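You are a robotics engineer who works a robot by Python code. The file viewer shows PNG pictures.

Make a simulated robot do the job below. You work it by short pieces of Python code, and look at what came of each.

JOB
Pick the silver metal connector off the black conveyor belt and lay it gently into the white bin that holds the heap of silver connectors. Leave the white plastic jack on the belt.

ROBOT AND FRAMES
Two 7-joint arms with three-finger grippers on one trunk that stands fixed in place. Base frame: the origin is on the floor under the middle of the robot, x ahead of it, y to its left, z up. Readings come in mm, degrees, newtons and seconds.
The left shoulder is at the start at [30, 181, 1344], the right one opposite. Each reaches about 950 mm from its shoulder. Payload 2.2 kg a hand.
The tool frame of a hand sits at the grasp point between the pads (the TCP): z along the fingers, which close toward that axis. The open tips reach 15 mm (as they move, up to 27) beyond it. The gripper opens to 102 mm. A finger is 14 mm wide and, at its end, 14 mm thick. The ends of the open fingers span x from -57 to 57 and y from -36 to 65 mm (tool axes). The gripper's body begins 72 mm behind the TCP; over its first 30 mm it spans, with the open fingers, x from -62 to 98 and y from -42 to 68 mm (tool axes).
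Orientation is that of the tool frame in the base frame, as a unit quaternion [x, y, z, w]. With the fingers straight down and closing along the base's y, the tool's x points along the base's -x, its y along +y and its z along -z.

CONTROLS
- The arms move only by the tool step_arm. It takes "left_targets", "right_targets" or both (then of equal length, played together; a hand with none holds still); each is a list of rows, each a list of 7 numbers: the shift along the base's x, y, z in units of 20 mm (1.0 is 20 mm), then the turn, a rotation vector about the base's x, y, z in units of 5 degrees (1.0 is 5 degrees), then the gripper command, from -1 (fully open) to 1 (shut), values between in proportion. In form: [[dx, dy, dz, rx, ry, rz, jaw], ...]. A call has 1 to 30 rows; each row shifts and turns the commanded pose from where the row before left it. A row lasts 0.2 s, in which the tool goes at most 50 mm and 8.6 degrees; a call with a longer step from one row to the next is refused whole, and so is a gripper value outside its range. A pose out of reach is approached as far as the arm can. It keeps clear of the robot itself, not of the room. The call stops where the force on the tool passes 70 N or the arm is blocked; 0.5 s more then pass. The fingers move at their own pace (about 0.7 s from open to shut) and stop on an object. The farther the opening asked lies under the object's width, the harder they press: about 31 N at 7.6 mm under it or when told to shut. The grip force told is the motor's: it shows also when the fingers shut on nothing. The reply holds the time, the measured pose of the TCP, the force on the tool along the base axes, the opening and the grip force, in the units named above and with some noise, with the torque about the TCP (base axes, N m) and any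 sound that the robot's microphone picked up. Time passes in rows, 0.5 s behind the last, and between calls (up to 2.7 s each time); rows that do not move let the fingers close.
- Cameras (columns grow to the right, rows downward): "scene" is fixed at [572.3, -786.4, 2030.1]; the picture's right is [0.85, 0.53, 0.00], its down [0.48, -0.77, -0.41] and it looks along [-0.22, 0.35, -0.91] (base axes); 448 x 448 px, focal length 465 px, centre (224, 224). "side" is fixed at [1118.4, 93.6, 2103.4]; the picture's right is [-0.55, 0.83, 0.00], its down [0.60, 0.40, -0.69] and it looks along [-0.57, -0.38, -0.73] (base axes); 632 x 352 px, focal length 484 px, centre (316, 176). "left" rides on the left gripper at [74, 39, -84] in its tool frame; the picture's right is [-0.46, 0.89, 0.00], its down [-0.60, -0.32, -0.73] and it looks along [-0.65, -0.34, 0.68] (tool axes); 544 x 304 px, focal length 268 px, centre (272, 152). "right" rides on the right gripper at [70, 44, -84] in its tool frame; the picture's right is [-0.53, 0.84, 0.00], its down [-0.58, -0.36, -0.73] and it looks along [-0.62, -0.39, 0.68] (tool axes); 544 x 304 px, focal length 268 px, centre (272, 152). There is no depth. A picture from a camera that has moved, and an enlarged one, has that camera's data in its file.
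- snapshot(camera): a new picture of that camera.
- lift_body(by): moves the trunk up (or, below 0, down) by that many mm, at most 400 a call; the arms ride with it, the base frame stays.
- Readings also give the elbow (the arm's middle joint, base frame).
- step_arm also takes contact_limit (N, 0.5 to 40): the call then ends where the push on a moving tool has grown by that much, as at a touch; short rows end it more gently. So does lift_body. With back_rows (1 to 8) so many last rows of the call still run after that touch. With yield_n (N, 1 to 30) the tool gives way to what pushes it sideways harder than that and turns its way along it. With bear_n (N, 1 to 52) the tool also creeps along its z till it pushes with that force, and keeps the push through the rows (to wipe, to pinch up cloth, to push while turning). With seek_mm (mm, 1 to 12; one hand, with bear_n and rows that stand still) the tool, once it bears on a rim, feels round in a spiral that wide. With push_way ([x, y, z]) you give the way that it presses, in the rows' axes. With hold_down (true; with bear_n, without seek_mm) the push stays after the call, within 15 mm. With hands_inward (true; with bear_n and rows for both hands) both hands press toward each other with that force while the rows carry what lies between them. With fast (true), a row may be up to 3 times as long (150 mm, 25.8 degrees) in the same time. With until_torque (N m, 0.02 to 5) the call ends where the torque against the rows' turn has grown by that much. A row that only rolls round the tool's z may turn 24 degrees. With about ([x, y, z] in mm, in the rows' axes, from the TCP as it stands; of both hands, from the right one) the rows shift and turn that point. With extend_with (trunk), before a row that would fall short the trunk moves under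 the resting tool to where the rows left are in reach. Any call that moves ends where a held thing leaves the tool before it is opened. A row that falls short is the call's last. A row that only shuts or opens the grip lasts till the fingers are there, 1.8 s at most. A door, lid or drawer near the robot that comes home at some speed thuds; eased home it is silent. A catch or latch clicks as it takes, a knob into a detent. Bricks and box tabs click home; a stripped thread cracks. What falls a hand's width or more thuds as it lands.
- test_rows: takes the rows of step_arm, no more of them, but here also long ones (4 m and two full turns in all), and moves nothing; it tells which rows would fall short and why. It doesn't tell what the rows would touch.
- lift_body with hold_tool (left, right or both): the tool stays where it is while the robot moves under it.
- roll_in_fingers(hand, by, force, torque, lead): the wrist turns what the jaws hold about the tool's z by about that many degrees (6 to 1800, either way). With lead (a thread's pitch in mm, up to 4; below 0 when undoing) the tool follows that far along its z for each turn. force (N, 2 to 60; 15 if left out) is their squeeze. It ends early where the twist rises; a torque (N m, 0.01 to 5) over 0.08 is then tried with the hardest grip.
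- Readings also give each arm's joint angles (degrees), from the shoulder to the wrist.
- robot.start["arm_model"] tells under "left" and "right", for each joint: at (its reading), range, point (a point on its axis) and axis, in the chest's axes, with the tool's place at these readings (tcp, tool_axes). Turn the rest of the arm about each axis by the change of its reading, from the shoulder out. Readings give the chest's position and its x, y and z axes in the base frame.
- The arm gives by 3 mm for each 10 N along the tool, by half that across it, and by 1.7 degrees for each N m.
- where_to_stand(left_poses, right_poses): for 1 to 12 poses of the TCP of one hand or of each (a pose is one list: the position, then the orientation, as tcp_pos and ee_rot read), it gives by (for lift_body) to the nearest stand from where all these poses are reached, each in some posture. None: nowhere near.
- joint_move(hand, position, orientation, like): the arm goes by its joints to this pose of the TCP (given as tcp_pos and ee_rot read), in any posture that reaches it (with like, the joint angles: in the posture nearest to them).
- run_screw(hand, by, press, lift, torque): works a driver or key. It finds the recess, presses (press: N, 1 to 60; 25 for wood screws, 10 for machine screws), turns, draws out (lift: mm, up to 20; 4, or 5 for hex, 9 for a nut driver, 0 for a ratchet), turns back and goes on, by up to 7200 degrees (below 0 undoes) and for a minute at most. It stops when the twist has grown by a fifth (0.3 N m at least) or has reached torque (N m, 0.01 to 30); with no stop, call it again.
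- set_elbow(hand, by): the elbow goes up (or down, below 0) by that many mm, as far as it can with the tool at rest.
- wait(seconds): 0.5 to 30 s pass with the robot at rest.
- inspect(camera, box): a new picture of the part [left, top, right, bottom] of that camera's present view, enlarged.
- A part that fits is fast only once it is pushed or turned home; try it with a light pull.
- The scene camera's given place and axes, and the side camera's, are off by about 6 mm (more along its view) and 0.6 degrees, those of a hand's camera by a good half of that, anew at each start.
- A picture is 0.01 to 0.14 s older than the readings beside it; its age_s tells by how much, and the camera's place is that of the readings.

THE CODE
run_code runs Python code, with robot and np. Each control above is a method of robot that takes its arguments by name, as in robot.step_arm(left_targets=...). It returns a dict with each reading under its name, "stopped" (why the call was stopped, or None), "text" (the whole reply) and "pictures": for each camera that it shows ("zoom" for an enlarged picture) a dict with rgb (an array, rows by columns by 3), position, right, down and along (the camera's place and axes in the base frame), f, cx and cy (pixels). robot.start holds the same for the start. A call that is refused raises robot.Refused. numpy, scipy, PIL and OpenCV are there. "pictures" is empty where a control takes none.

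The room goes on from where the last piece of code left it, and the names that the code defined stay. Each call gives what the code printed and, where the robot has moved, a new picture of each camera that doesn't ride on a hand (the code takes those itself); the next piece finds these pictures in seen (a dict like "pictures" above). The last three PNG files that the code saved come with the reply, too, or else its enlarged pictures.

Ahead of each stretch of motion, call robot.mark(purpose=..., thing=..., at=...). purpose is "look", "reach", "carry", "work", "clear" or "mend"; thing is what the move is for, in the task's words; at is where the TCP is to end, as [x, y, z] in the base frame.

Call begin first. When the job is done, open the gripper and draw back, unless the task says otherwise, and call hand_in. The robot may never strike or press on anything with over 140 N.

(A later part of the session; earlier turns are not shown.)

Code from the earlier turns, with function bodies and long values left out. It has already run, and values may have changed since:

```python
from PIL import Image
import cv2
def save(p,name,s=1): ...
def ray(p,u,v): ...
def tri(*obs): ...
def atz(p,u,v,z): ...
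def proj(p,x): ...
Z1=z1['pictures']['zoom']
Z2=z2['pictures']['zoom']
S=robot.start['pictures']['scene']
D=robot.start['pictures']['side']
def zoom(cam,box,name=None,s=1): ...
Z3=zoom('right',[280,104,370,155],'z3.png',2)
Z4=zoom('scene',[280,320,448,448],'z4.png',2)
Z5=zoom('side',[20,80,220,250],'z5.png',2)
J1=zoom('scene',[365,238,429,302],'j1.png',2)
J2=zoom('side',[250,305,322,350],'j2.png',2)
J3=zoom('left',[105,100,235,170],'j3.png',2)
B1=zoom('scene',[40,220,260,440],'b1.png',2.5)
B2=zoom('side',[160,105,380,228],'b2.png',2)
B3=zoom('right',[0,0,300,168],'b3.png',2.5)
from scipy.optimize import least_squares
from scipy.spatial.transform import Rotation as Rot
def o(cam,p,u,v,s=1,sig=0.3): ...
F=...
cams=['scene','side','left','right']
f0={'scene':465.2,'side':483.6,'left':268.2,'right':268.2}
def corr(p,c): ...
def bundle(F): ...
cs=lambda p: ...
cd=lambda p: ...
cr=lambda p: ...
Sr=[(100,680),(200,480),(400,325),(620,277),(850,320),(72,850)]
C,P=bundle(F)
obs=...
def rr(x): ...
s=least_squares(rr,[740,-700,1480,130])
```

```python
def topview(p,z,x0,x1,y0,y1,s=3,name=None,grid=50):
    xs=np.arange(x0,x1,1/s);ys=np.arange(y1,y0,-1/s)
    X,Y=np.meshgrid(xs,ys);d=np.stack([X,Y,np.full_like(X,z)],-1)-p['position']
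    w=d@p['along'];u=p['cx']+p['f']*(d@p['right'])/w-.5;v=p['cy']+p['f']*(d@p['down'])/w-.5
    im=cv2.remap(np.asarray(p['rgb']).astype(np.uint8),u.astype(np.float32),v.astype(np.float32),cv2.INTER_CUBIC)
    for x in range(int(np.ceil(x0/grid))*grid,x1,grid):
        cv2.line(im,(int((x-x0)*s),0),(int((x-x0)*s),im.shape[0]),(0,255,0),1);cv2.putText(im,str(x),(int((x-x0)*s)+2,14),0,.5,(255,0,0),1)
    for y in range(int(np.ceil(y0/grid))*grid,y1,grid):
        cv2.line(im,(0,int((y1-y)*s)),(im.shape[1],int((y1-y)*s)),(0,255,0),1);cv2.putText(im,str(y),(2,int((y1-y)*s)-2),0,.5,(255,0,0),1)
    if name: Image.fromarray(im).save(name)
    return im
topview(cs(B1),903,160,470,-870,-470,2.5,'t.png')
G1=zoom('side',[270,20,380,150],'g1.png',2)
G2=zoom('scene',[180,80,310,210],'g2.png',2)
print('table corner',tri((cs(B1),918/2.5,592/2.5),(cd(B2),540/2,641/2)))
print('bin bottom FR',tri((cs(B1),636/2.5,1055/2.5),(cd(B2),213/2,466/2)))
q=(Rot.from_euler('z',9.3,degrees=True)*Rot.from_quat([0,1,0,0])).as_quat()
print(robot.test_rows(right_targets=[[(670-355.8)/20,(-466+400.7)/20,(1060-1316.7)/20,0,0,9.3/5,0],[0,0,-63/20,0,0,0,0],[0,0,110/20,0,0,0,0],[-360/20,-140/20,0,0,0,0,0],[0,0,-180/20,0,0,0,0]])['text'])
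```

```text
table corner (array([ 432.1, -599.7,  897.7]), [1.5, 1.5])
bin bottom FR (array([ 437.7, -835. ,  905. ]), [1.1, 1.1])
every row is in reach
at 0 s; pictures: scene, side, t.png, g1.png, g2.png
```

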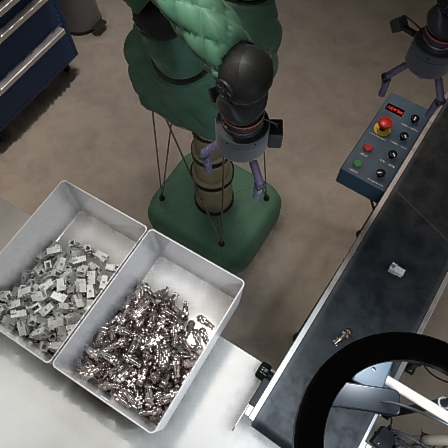

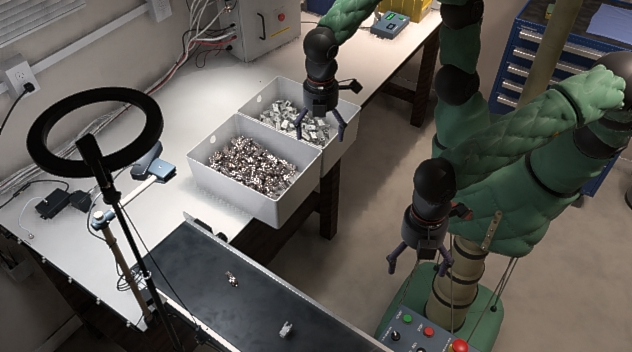

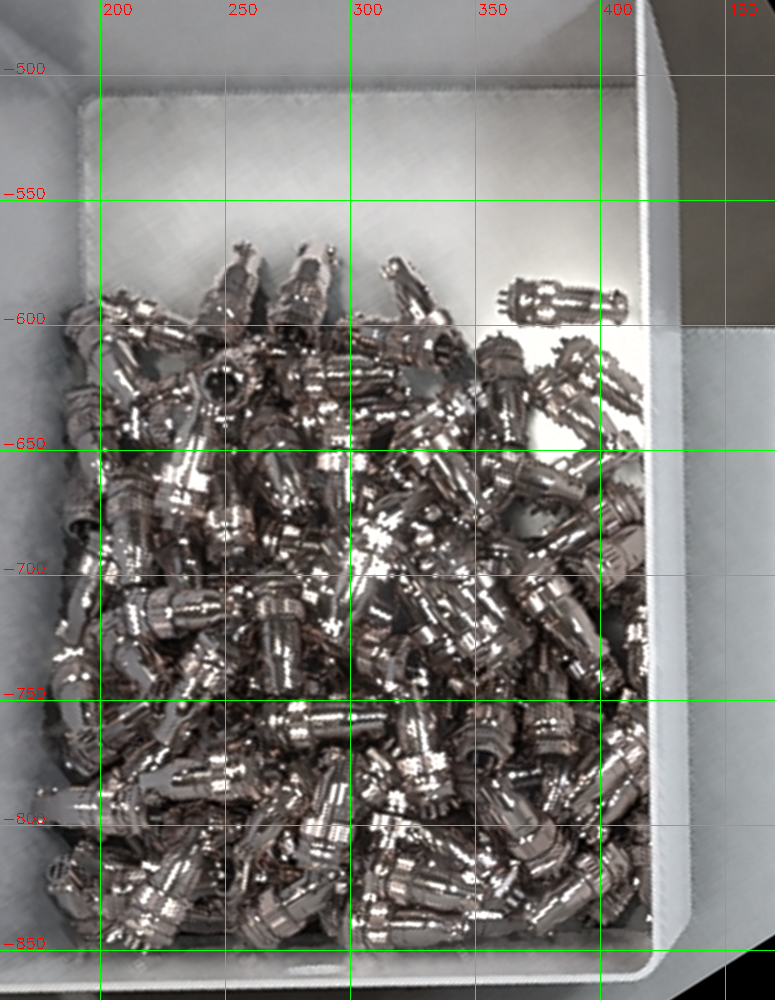

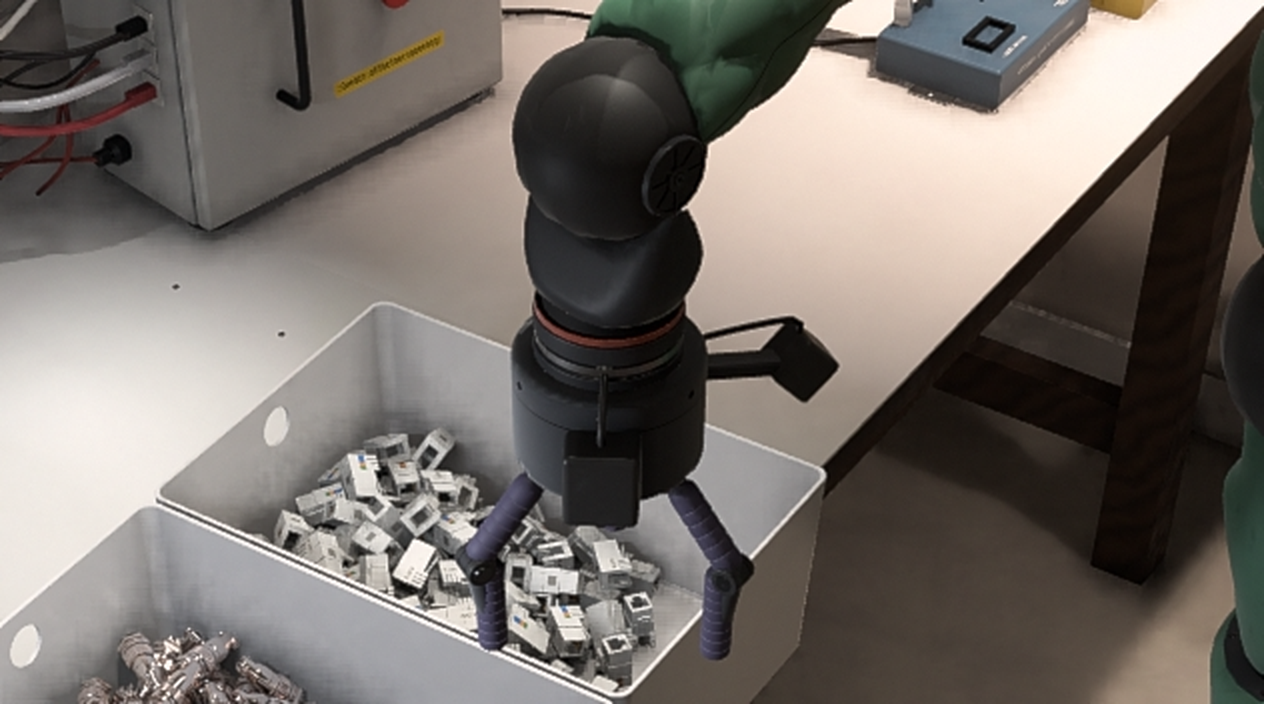

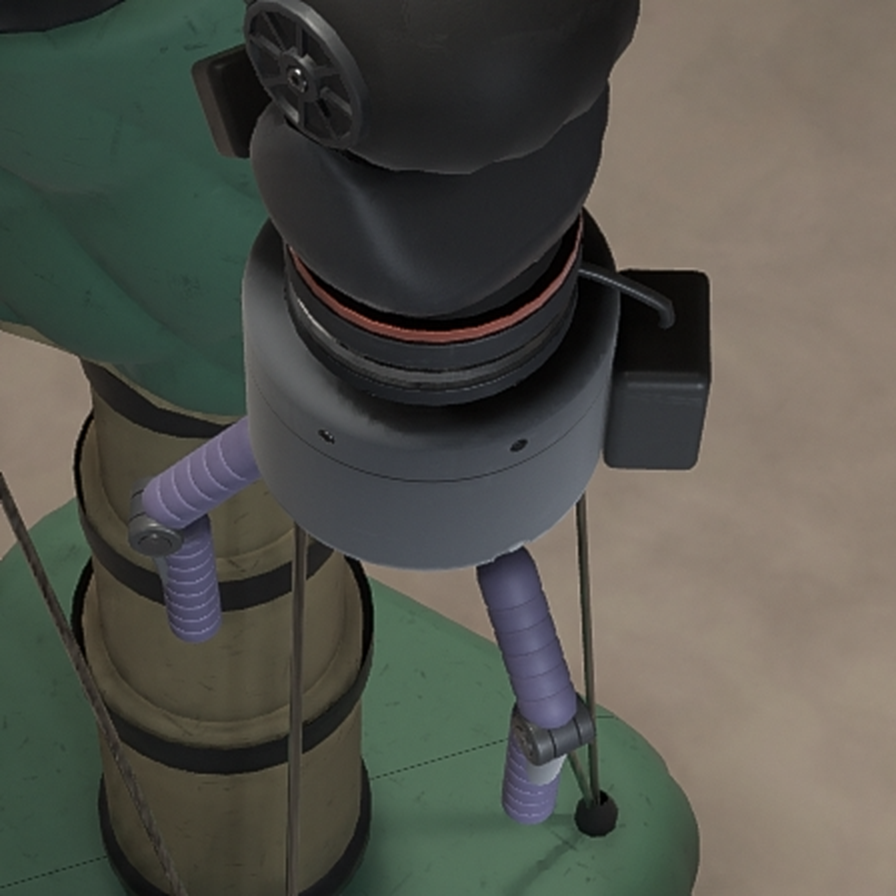

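```python
from scipy.interpolate import PchipInterpolator
st=robot.start
def Rz(yaw): return Rot.from_euler('z',yaw,degrees=True)*Rot.from_quat([0,1,0,0])
def jaw(w): return float(np.clip(1-2*w/102,-1,1))
def rows_to(pts,R1,j0,j1,n,bez=True):
    p0=np.array(st['right_tcp_pos'],float);R0_=Rot.from_quat(st['right_ee_rot'])
    ctrl=np.array([p0]+[np.array(p,float) for p in pts])
    tt=np.linspace(0,1,400)
    if bez:
        from math import comb
        k=len(ctrl)-1;cur=sum(comb(k,i)*((1-tt)**(k-i)*tt**i)[:,None]*ctrl[i] for i in range(k+1))
    else:
        d=np.r_[0,np.cumsum(np.linalg.norm(np.diff(ctrl,axis=0),axis=1))];cur=PchipInterpolator(d/d[-1],ctrl)(tt)
    L_=np.r_[0,np.cumsum(np.linalg.norm(np.diff(cur,axis=0),axis=1))]
    t=np.linspace(0,1,n+1);s=(1-np.cos(np.pi*t))/2
    pp=np.stack([np.interp(s*L_[-1],L_,cur[:,i]) for i in range(3)],1)
    rv=np.degrees((R1*R0_.inv()).as_rotvec()) if R1 is not None else np.zeros(3)
    rows=[list((pp[i+1]-pp[i])/20)+list(rv*(s[i+1]-s[i])/5)+[j0+(j1-j0)*s[i+1]] for i in range(n)]
    return [[float(a) for a in r] for r in rows],pp
rows,pp=rows_to([[640,-462,1150],[669.8,-468.3,1048]],Rz(9.3),-1,jaw(62),16)
print(pp.round())
print(robot.test_rows(right_targets=rows)['text'])
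robot.mark(purpose='reach',thing='silver metal connector',at=[669.8,-468.3,998])
st=robot.step_arm(right_targets=rows);print(st['text'])
H1=robot.snapshot(camera='right')['pictures']['right'];save(H1,'h1.png',2)
c=proj(cr(H1),[675,-468,978]);print(c)
H1z=zoom('right',[int(c[0]-110),max(0,int(c[1]-62)),int(c[0]+110),max(0,int(c[1]-62))+123],'h1z.png',2.5)
```

```text
[[ 356. -401. 1317.]
 [ 359. -401. 1315.]
 [ 370. -404. 1309.]
 [ 386. -407. 1299.]
 [ 408. -412. 1285.]
 [ 435. -418. 1268.]
 [ 465. -424. 1249.]
 [ 498. -431. 1226.]
 [ 531. -438. 1202.]
 [ 563. -445. 1177.]
 [ 593. -452. 1151.]
 [ 619. -457. 1126.]
 [ 640. -462. 1102.]
 [ 655. -465. 1080.]
 [ 664. -467. 1063.]
 [ 669. -468. 1052.]
 [ 670. -468. 1048.]]
every row is in reach
time_s: 4.5
left_tcp_pos: [545.0, -45.0, 1277.1]
left_ee_rot: [0.001, 1.0, 0.0, -0.002]
left_wrist_force: [0.0, -0.4, -0.6]
left_torque: [0.0, 0.02, 0.03]
left_opening: 100.1
left_grasp_force: 0.1
left_joint angles: [-27.7, 39.4, 4.1, 83.2, -19.8, 64.2, 38.0]
left_elbow: [272.5, 151.0, 1624.0]
right_tcp_pos: [669.5, -465.7, 1051.1]
right_ee_rot: [-0.082, 0.997, -0.001, 0.002]
right_wrist_force: [0.0, 0.3, -0.7]
right_torque: [0.01, -0.02, -0.02]
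right_opening: 60.2
right_grasp_force: 0.0
right_joint angles: [24.3, 61.8, 9.3, 37.1, -20.2, 64.1, -26.1]
right_elbow: [354.4, -354.8, 1402.2]
right joints allow a turn about the tool's z of: [200.0, -140.0]
trunk travel left (down, up): [-428.0, 112.0]
chest position: [5.4, -2.3, 1341.5]
chest axes: [[1.0, 0.0, -0.0038], [0.0, 1.0, 0.0016], [0.0038, -0.0016, 1.0]]
[275.75374417  63.5082169 ]
at 5 s; pictures: scene, side, h1.png, h1z.png
```

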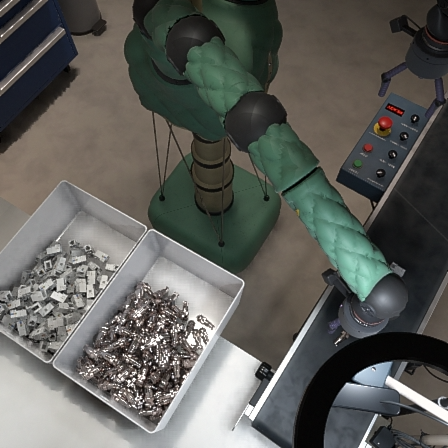

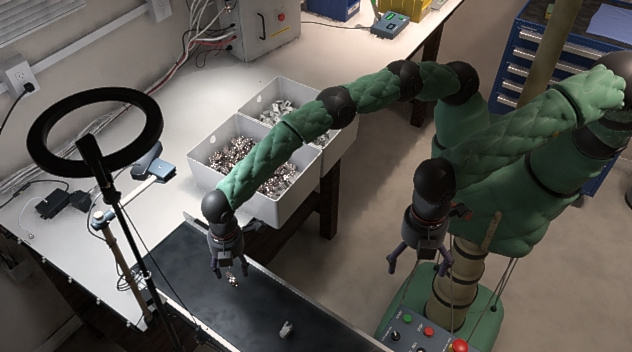

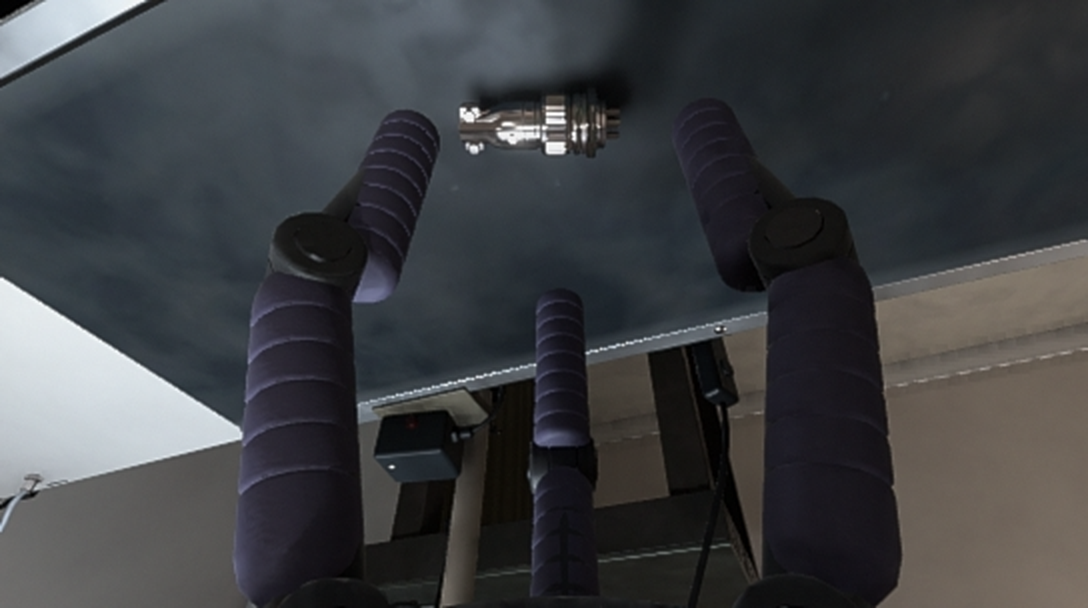

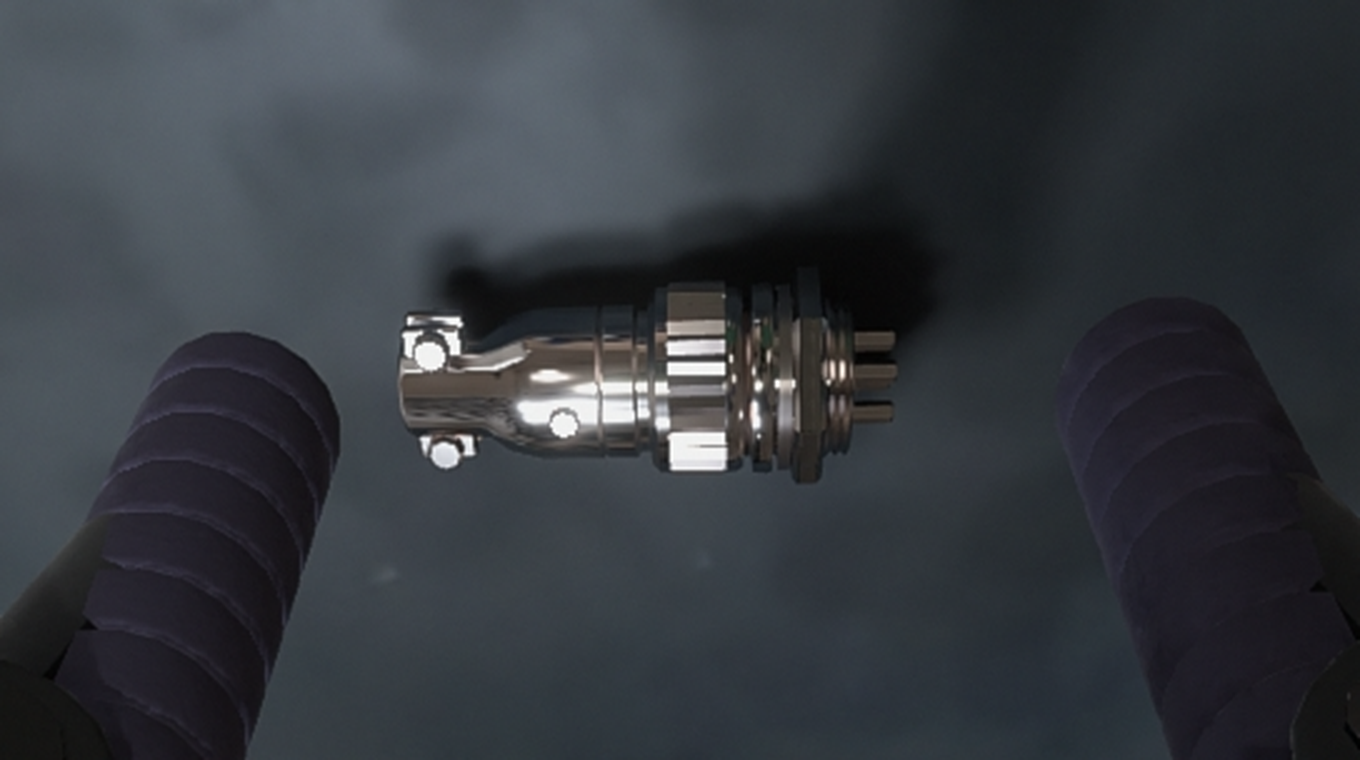

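```python
F['screw'].append(o('right',H1z,564,423,2.5,.6))
F['spot3'].append(o('right',H1z,387,574,2.5,.8))
F['pins'].append(o('right',H1z,895,376,2.5,1))
F['spot4']=[o('right',Z3,582,381,2),o('right',H1z,703,560,2.5,.8)]
F['spot5']=[o('right',Z3,916,382,2),o('right',H1,885,95,2,1),o('side',J2,136,109,2),o('left',J3,546,338,2),o('scene',Z4,522,144,2)]
F['ear']=[o('right',Z3,429,313,2),o('right',H1z,430,353,2.5,.6),o('scene',Z1,172,245,1,.4),o('side',Z2,304,129,1,.4)]
C,P=bundle(F)
tail=tri((cs(Z1),177,269),(cd(Z2),290,134),(cr(Z3),409/2,324/2),(cr(H1z),402/2.5,378/2.5));print('tail',tail)
kn=tri((cs(Z1),249,208),(cd(Z2),320,178),(cr(Z3),582/2,302/2),(cr(H1z),698/2.5,377/2.5));print('knurl',kn)
print(H1['position'],H1z['position'])
G1=zoom('side',[190,235,270,295],'g1.png',2)
G2=zoom('scene',[315,290,385,360],'g2.png',2)
def toolpt(x): return np.array(st['right_tcp_pos'])+Rot.from_quat(st['right_ee_rot']).apply(x)
def overlay(p,pc,name,s,rho,ext=(0,15,25)):
    im=cv2.resize(np.asarray(p['rgb']).astype(np.uint8),None,fx=s,fy=s,interpolation=cv2.INTER_CUBIC)
    for a in (90,210,330):
        for e in ext:
            c0=np.array([rho*np.cos(np.radians(a)),rho*np.sin(np.radians(a)),e])
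            pts=np.array([proj(pc,toolpt(c0+[7*np.cos(t),7*np.sin(t),0]))*s for t in np.linspace(0,2*np.pi,30)])
            cv2.polylines(im,[pts.astype(np.int32)],True,(0,255,0),1)
    Image.fromarray(im).save(name)
overlay(G1,cd(G1),'g1.png',2,37,(25,));overlay(G2,cs(G2),'g2.png',2,37,(25,));overlay(H1,cr(H1),'h1.png',2,37,(25,))
```

```text
cost 2345.077525407354 max 38.302947095804
scene [ 1.264e+01 -9.340e+00  8.523e+01  7.200e-01 -4.000e-02  8.300e-01]
side [-18.27  -6.44 100.77  -0.58   0.84   0.24]
left [-10.73   9.25  -2.73  -0.77  -0.99  -0.04]
right [ 8.07  3.88 -9.6  -0.56  0.67 -1.39]
screw [ 658.1 -461.  1017.3] [2.2 2.  2.7]
spot1 [ 630.3 -432.5  999. ] [2.2 2.  2.7]
spot2 [ 618.9 -469.6  999.6] [2.2 2.1 2.8]
spot3 [ 673.9 -488.7 1004.8] [2.2 2.1 2.8]
pins [ 664.9 -433.1 1017.5] [2.2 2.  2.7]
jackA [ 682.3 -277.8 1025.8] [2.2 1.9 2.7]
jackB [ 682.5 -265.6 1025.6] [2.2 1.8 2.7]
jackC [ 711.5 -265.3 1022.1] [2.2 1.8 2.7]
clamp [ 674.4 -575.1 1345.2] [2.1 2.1 2.4]
binNR [ 436.8 -480.4 1068.6] [2.5 2.5 3.9]
binNL [ 215.4 -481.6 1070.4] [3.7 3.1 5.6]
binFL [ 215.1 -798.9 1060.8] [4.3 3.9 6.9]
binFR [ 439.7 -796.8 1064.1] [3.1 3.5 6. ]
green [ 514.3  -58.5 1001.7] [2.8 2.5 4.3]
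red [ 516.6   -4.8 1002.9] [2.8 2.6 4.4]
lone [ 392.3 -566.3  950.8] [2.8 3.  5.7]
spot4 [ 689.9 -457.3  997.3] [3.7 2.2 4.8]
spot5 [ 694.5 -372.1 1009.5] [2.2 1.9 2.6]
ear [ 649.8 -469.9 1013.4] [2.2 2.  2.7]
tail (array([ 652.2, -474.7, 1009.6]), [2.0, 2.5, 4.6, 1.5])
knurl (array([ 661.8, -449.1, 1010.8]), [1.6, 3.6, 6.6, 1.8])
[ 592.9 -434.5 1135.1] [ 592.9 -434.5 1135.1]
at 5 s; pictures: g1.png, g2.png, h1.png
```

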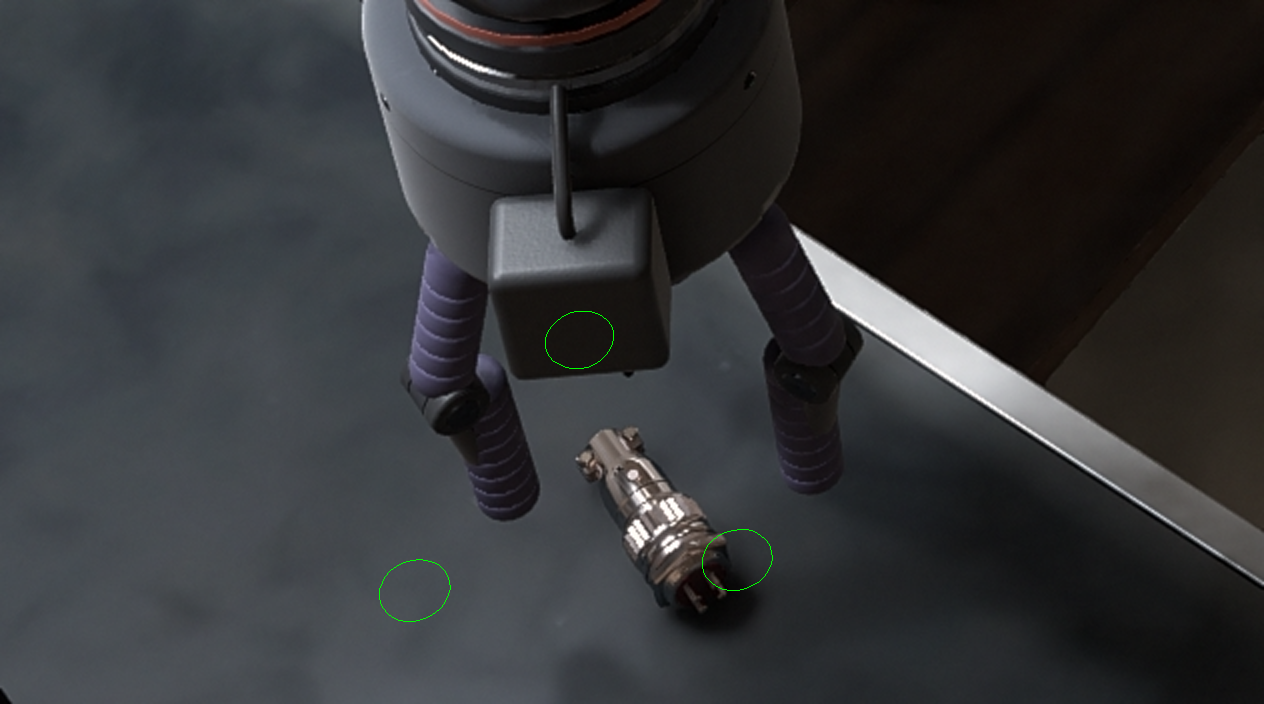

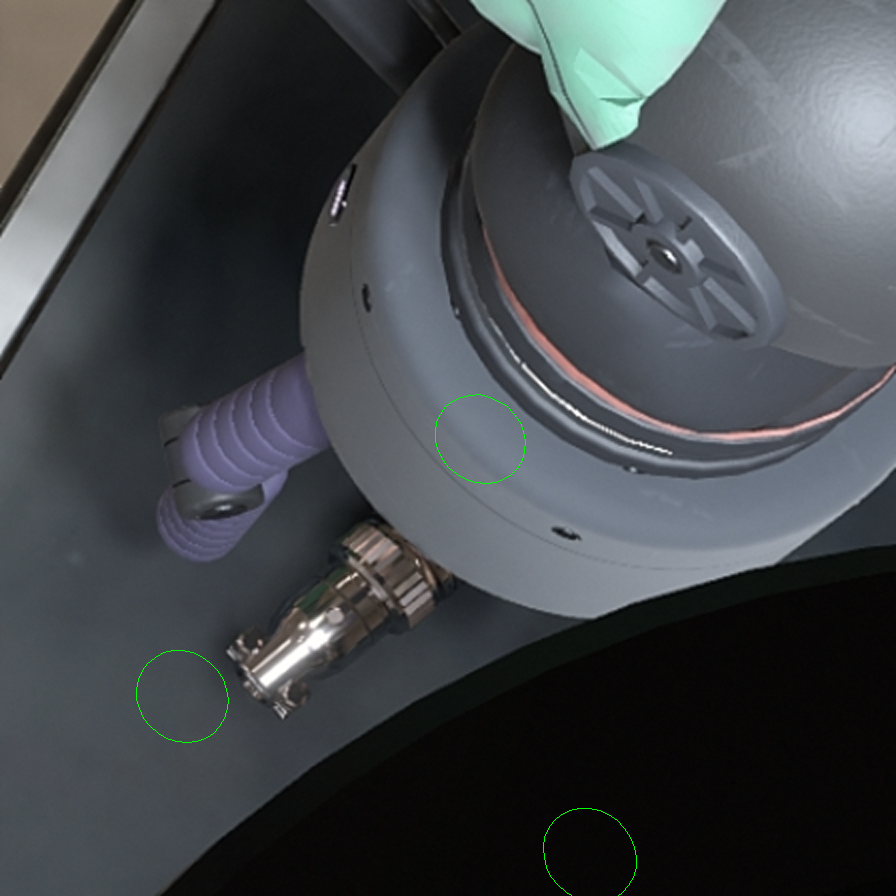

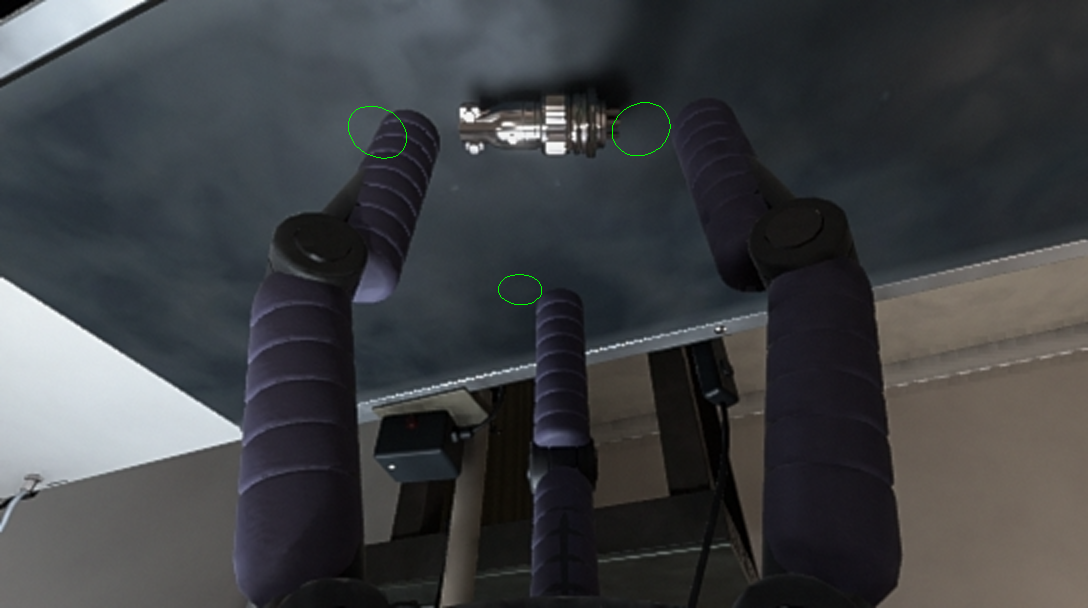

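```python
F['spot6']=F['spot5'][2:];F['spot5']=F['spot5'][:1]+F['spot5'][2:]
del F['spot5'],F['spot6']
C,P=bundle(F)
tail=tri((cs(Z1),177,269),(cd(Z2),290,134),(cr(Z3),409/2,324/2),(cr(H1z),402/2.5,378/2.5));print('tail',tail)
kn=tri((cs(Z1),249,208),(cd(Z2),320,178),(cr(Z3),582/2,302/2),(cr(H1z),698/2.5,377/2.5));print('knurl',kn)
overlay(G1,cd(G1),'g1.png',2,37,(23,));overlay(G2,cs(G2),'g2.png',2,37,(23,));overlay(H1,cr(H1),'h1.png',2,37,(23,))
```

```text
cost 7.905800707774207 max 1.7792591344673812
scene [-2.03 -1.57  9.33  0.45 -0.48  0.13]
side [ 0.14  0.29 -3.77 -0.11 -0.05 -0.02]
left [-0.02  0.06  1.81  0.    0.09 -0.03]
right [-0.14  1.57  0.66 -0.14 -0.39  0.04]
screw [ 671.  -479.   985.7] [2.3 2.2 3.3]
spot1 [ 641.7 -448.9  969.8] [2.3 2.2 3.4]
spot2 [ 629.4 -488.7  969.6] [2.3 2.3 3.4]
spot3 [ 689.2 -512.5  969.2] [2.4 2.4 3.4]
pins [ 682.8 -447.6  979.6] [2.3 2.1 3.2]
jackA [ 697.1 -272.   991.6] [2.4 2.  3.4]
jackB [ 697.  -258.8  991.8] [2.4 2.  3.4]
jackC [ 728.6 -258.2  987.3] [2.5 2.  3.4]
clamp [ 692.  -600.  1348.4] [2.2 2.2 2.7]
binNR [ 431.7 -499.4 1047.5] [2.7 2.8 4.5]
binNL [ 184.9 -505.5 1046.1] [4.  3.4 6.4]
binFL [ 191.9 -854.4 1042.5] [4.6 4.5 7.7]
binFR [ 437.8 -848.9 1044.8] [3.3 4.  6.7]
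green [507.4 -32.6 963.7] [3.  2.7 5.1]
red [509.1  27.  964.3] [3.1 2.8 5.3]
lone [ 385.8 -593.4  910.6] [2.9 3.4 6.6]
spot4 [ 701.7 -476.2  970.1] [4.1 2.5 5.6]
ear [ 660.9 -489.1  981.5] [2.3 2.3 3.3]
tail (array([ 665. , -494.3,  977.5]), [1.2, 0.0, 0.2, 1.1])
knurl (array([ 675.8, -465.9,  979.3]), [1.3, 0.9, 0.6, 0.8])
at 5 s; pictures: g1.png, g2.png, h1.png
```

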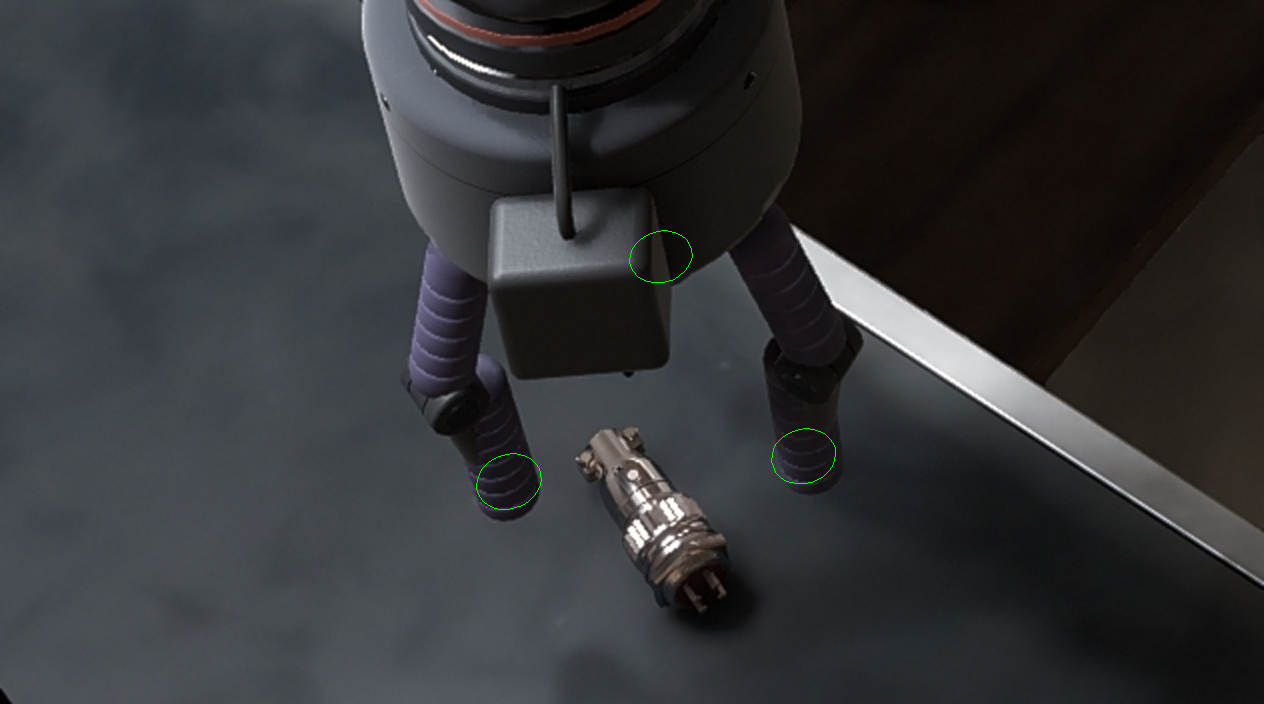

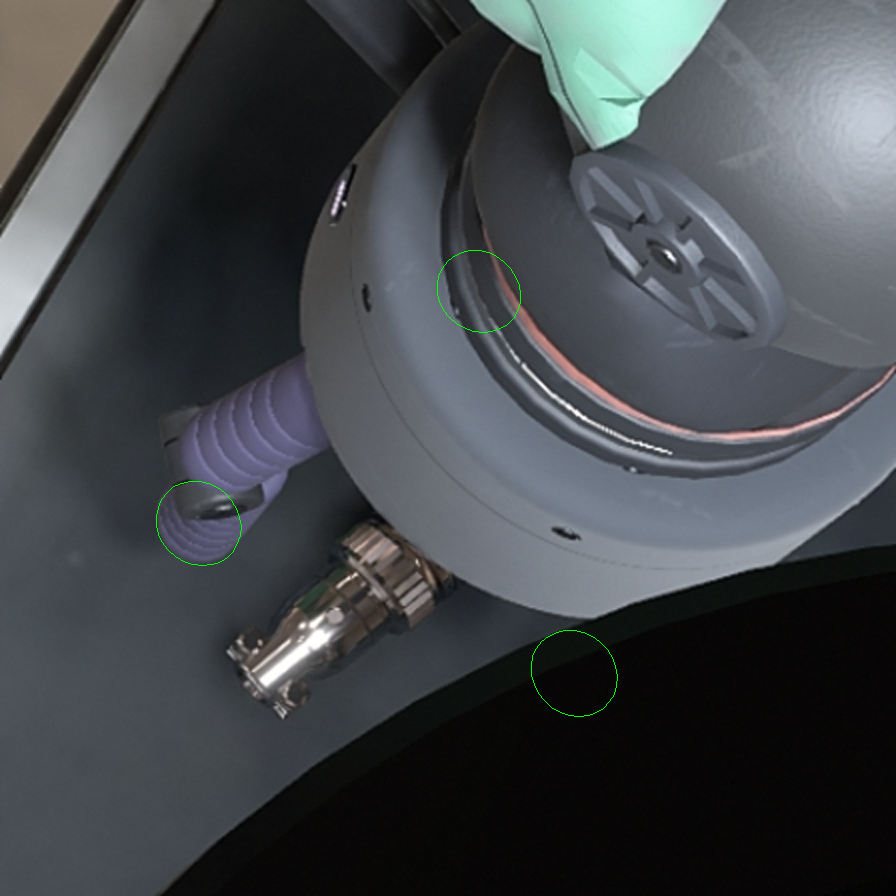

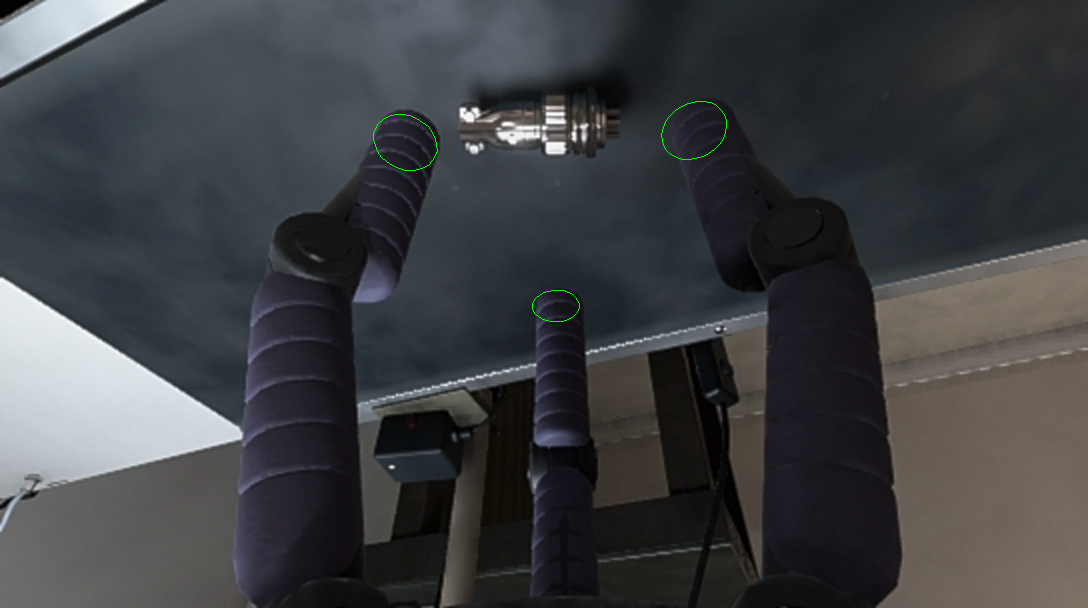

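```python
def brief(s):
    print({k:(np.round(s[k],3).tolist() if k!='stopped' else s[k]) for k in ['time_s','stopped','right_tcp_pos','right_ee_rot','right_wrist_force','right_torque','right_opening','right_grasp_force','right_elbow','left_tcp_pos']})
    print([t for t in s['text'].split('\n') if not t.startswith(('left_','right_','chest','trunk','time_s'))])
rows,pp=rows_to([[667.7,-473.1,1025],[667.7,-473.1,998]],Rz(9.2),jaw(62),jaw(62),6)
st=robot.step_arm(right_targets=rows);brief(st)
H2=robot.snapshot(camera='right')['pictures']['right'];save(H2,'h2.png',2)
H2z=zoom('right',[160,35,400,169],'h2z.png',2.5)
G1=zoom('side',[190,245,270,305],'g1.png',2)
print({n:(proj(cr(H2z),P[n])*2.5).round() for n in ['screw','pins','ear','spot3','spot4']})
```

```text
{'time_s': 6.2, 'stopped': None, 'right_tcp_pos': [667.3, -474.3, 998.3], 'right_ee_rot': [-0.081, 0.997, 0.0, 0.001], 'right_wrist_force': [0.0, 0.4, -1.0], 'right_torque': [-0.01, 0.01, -0.04], 'right_opening': 60.2, 'right_grasp_force': 0.1, 'right_elbow': [354.3, -359.9, 1355.1], 'left_tcp_pos': [545.1, -45.0, 1277.1]}
["right joints allow a turn about the tool's z of: [200.0, -140.0]"]
{'screw': array([607., 518.]), 'pins': array([990., 458.]), 'ear': array([450., 438.]), 'spot3': array([393., 624.]), 'spot4': array([751., 611.])}
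at 6 s; pictures: scene, side, h2.png, h2z.png, g1.png
```

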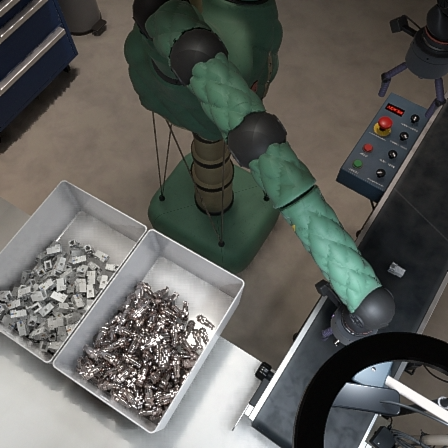

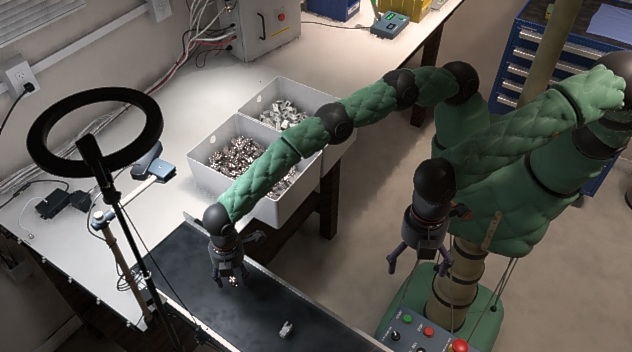

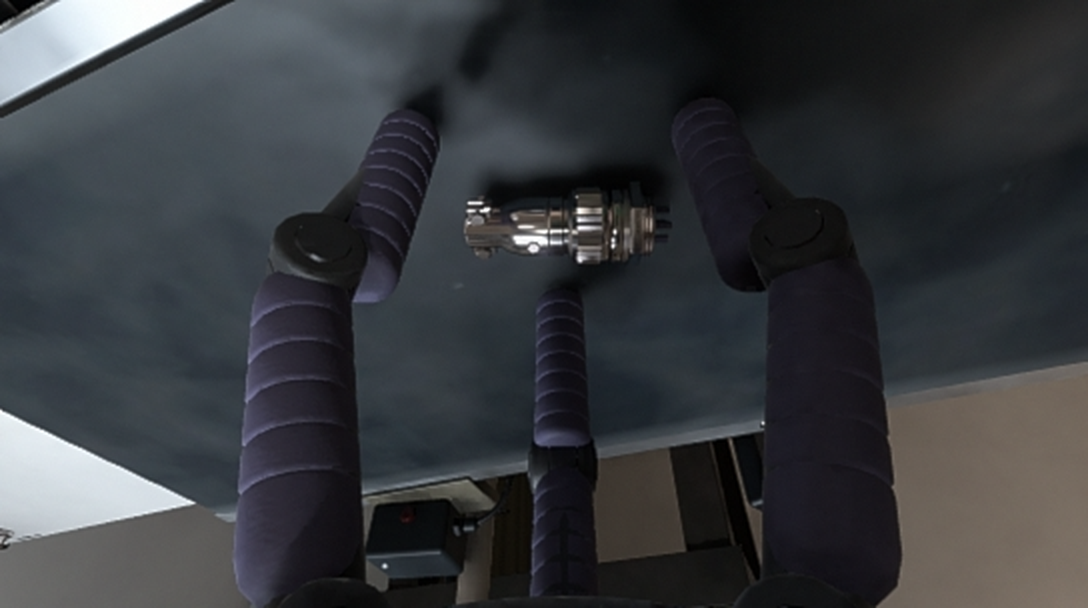

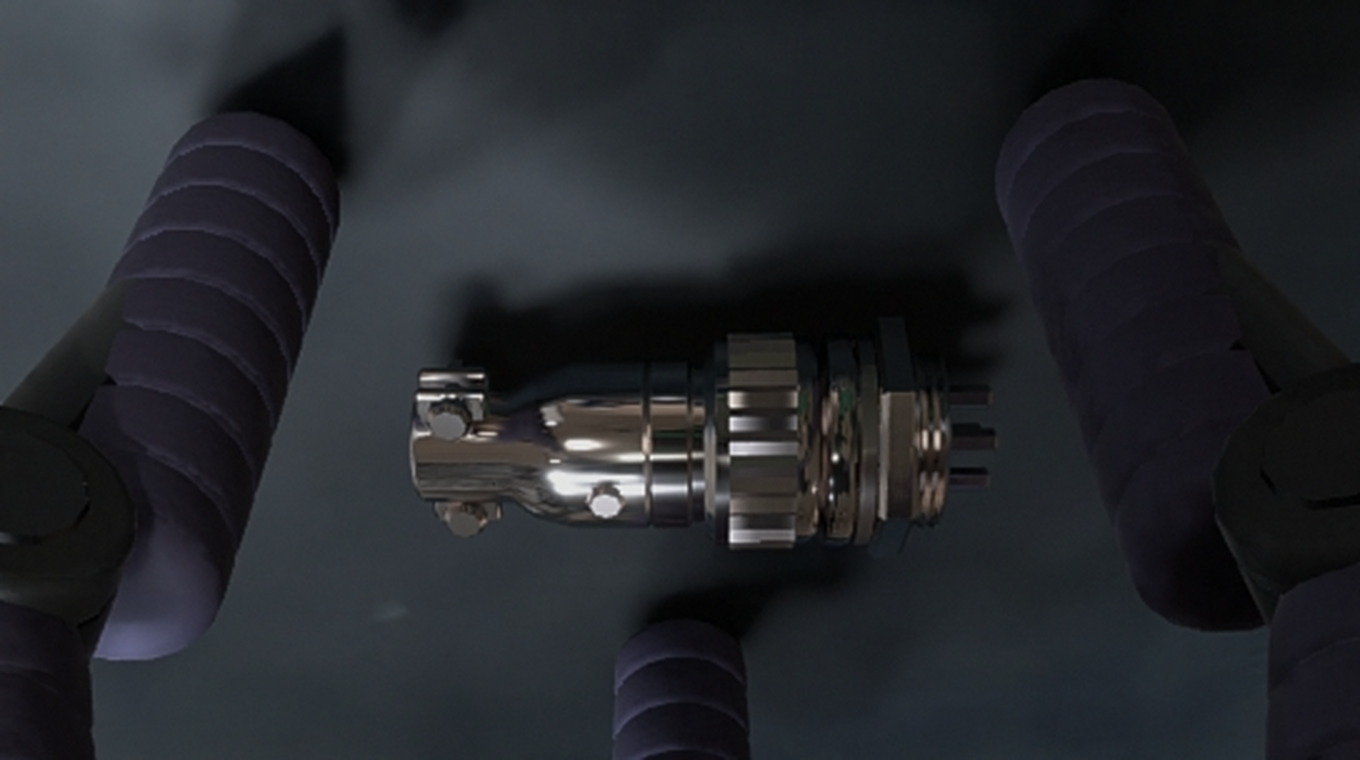

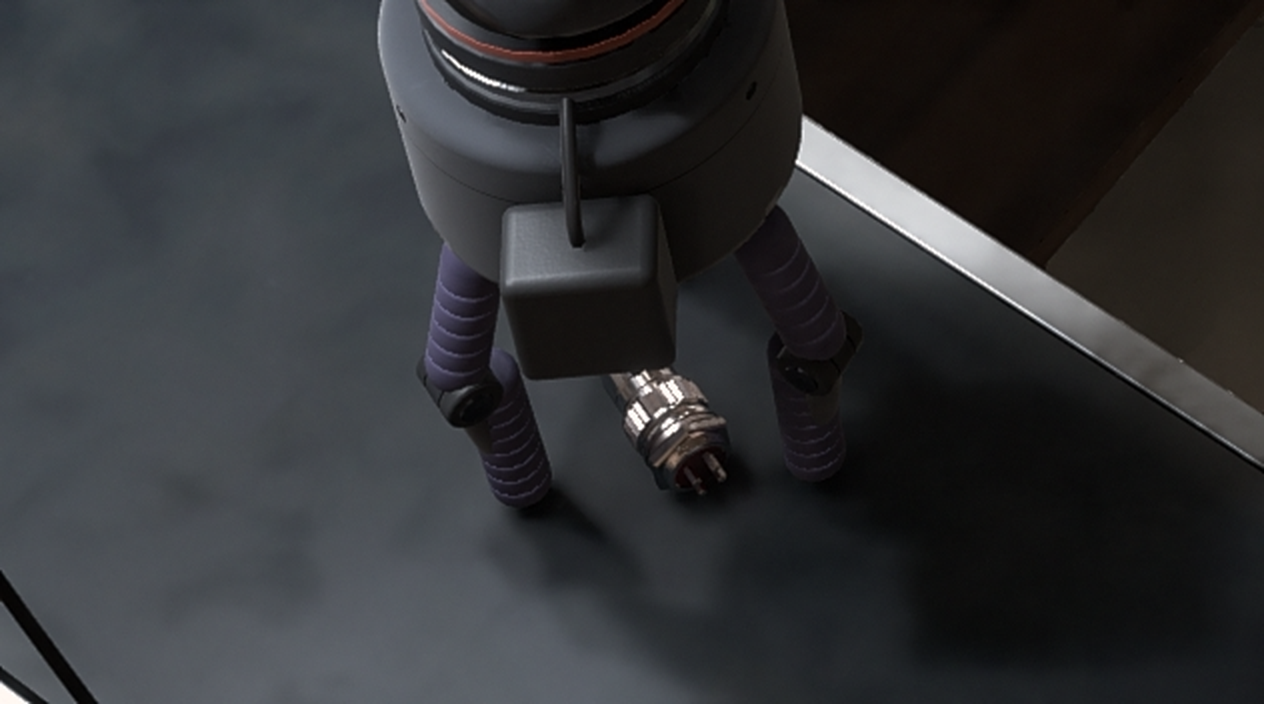

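```python
st=robot.step_arm(right_targets=[[0,0,0,0,0,0,jaw(w)] for w in (34,16)]);brief(st)
H3=robot.snapshot(camera='right')['pictures']['right']
H3z=zoom('right',[160,35,400,169],'h2z.png',2.5)
G1=zoom('side',[190,245,270,305],'g1.png',2)
```

```text
{'time_s': 12.1, 'stopped': None, 'right_tcp_pos': [667.4, -474.7, 998.0], 'right_ee_rot': [-0.082, 0.997, 0.003, 0.0], 'right_wrist_force': [-0.5, -0.5, 0.4], 'right_torque': [0.01, 0.0, 0.0], 'right_opening': 26.5, 'right_grasp_force': 31.0, 'right_elbow': [357.6, -357.6, 1356.7], 'left_tcp_pos': [545.2, -45.0, 1277.0]}
["right joints allow a turn about the tool's z of: [200.0, -140.0]"]
at 14 s; pictures: scene, side, h2z.png, g1.png
```

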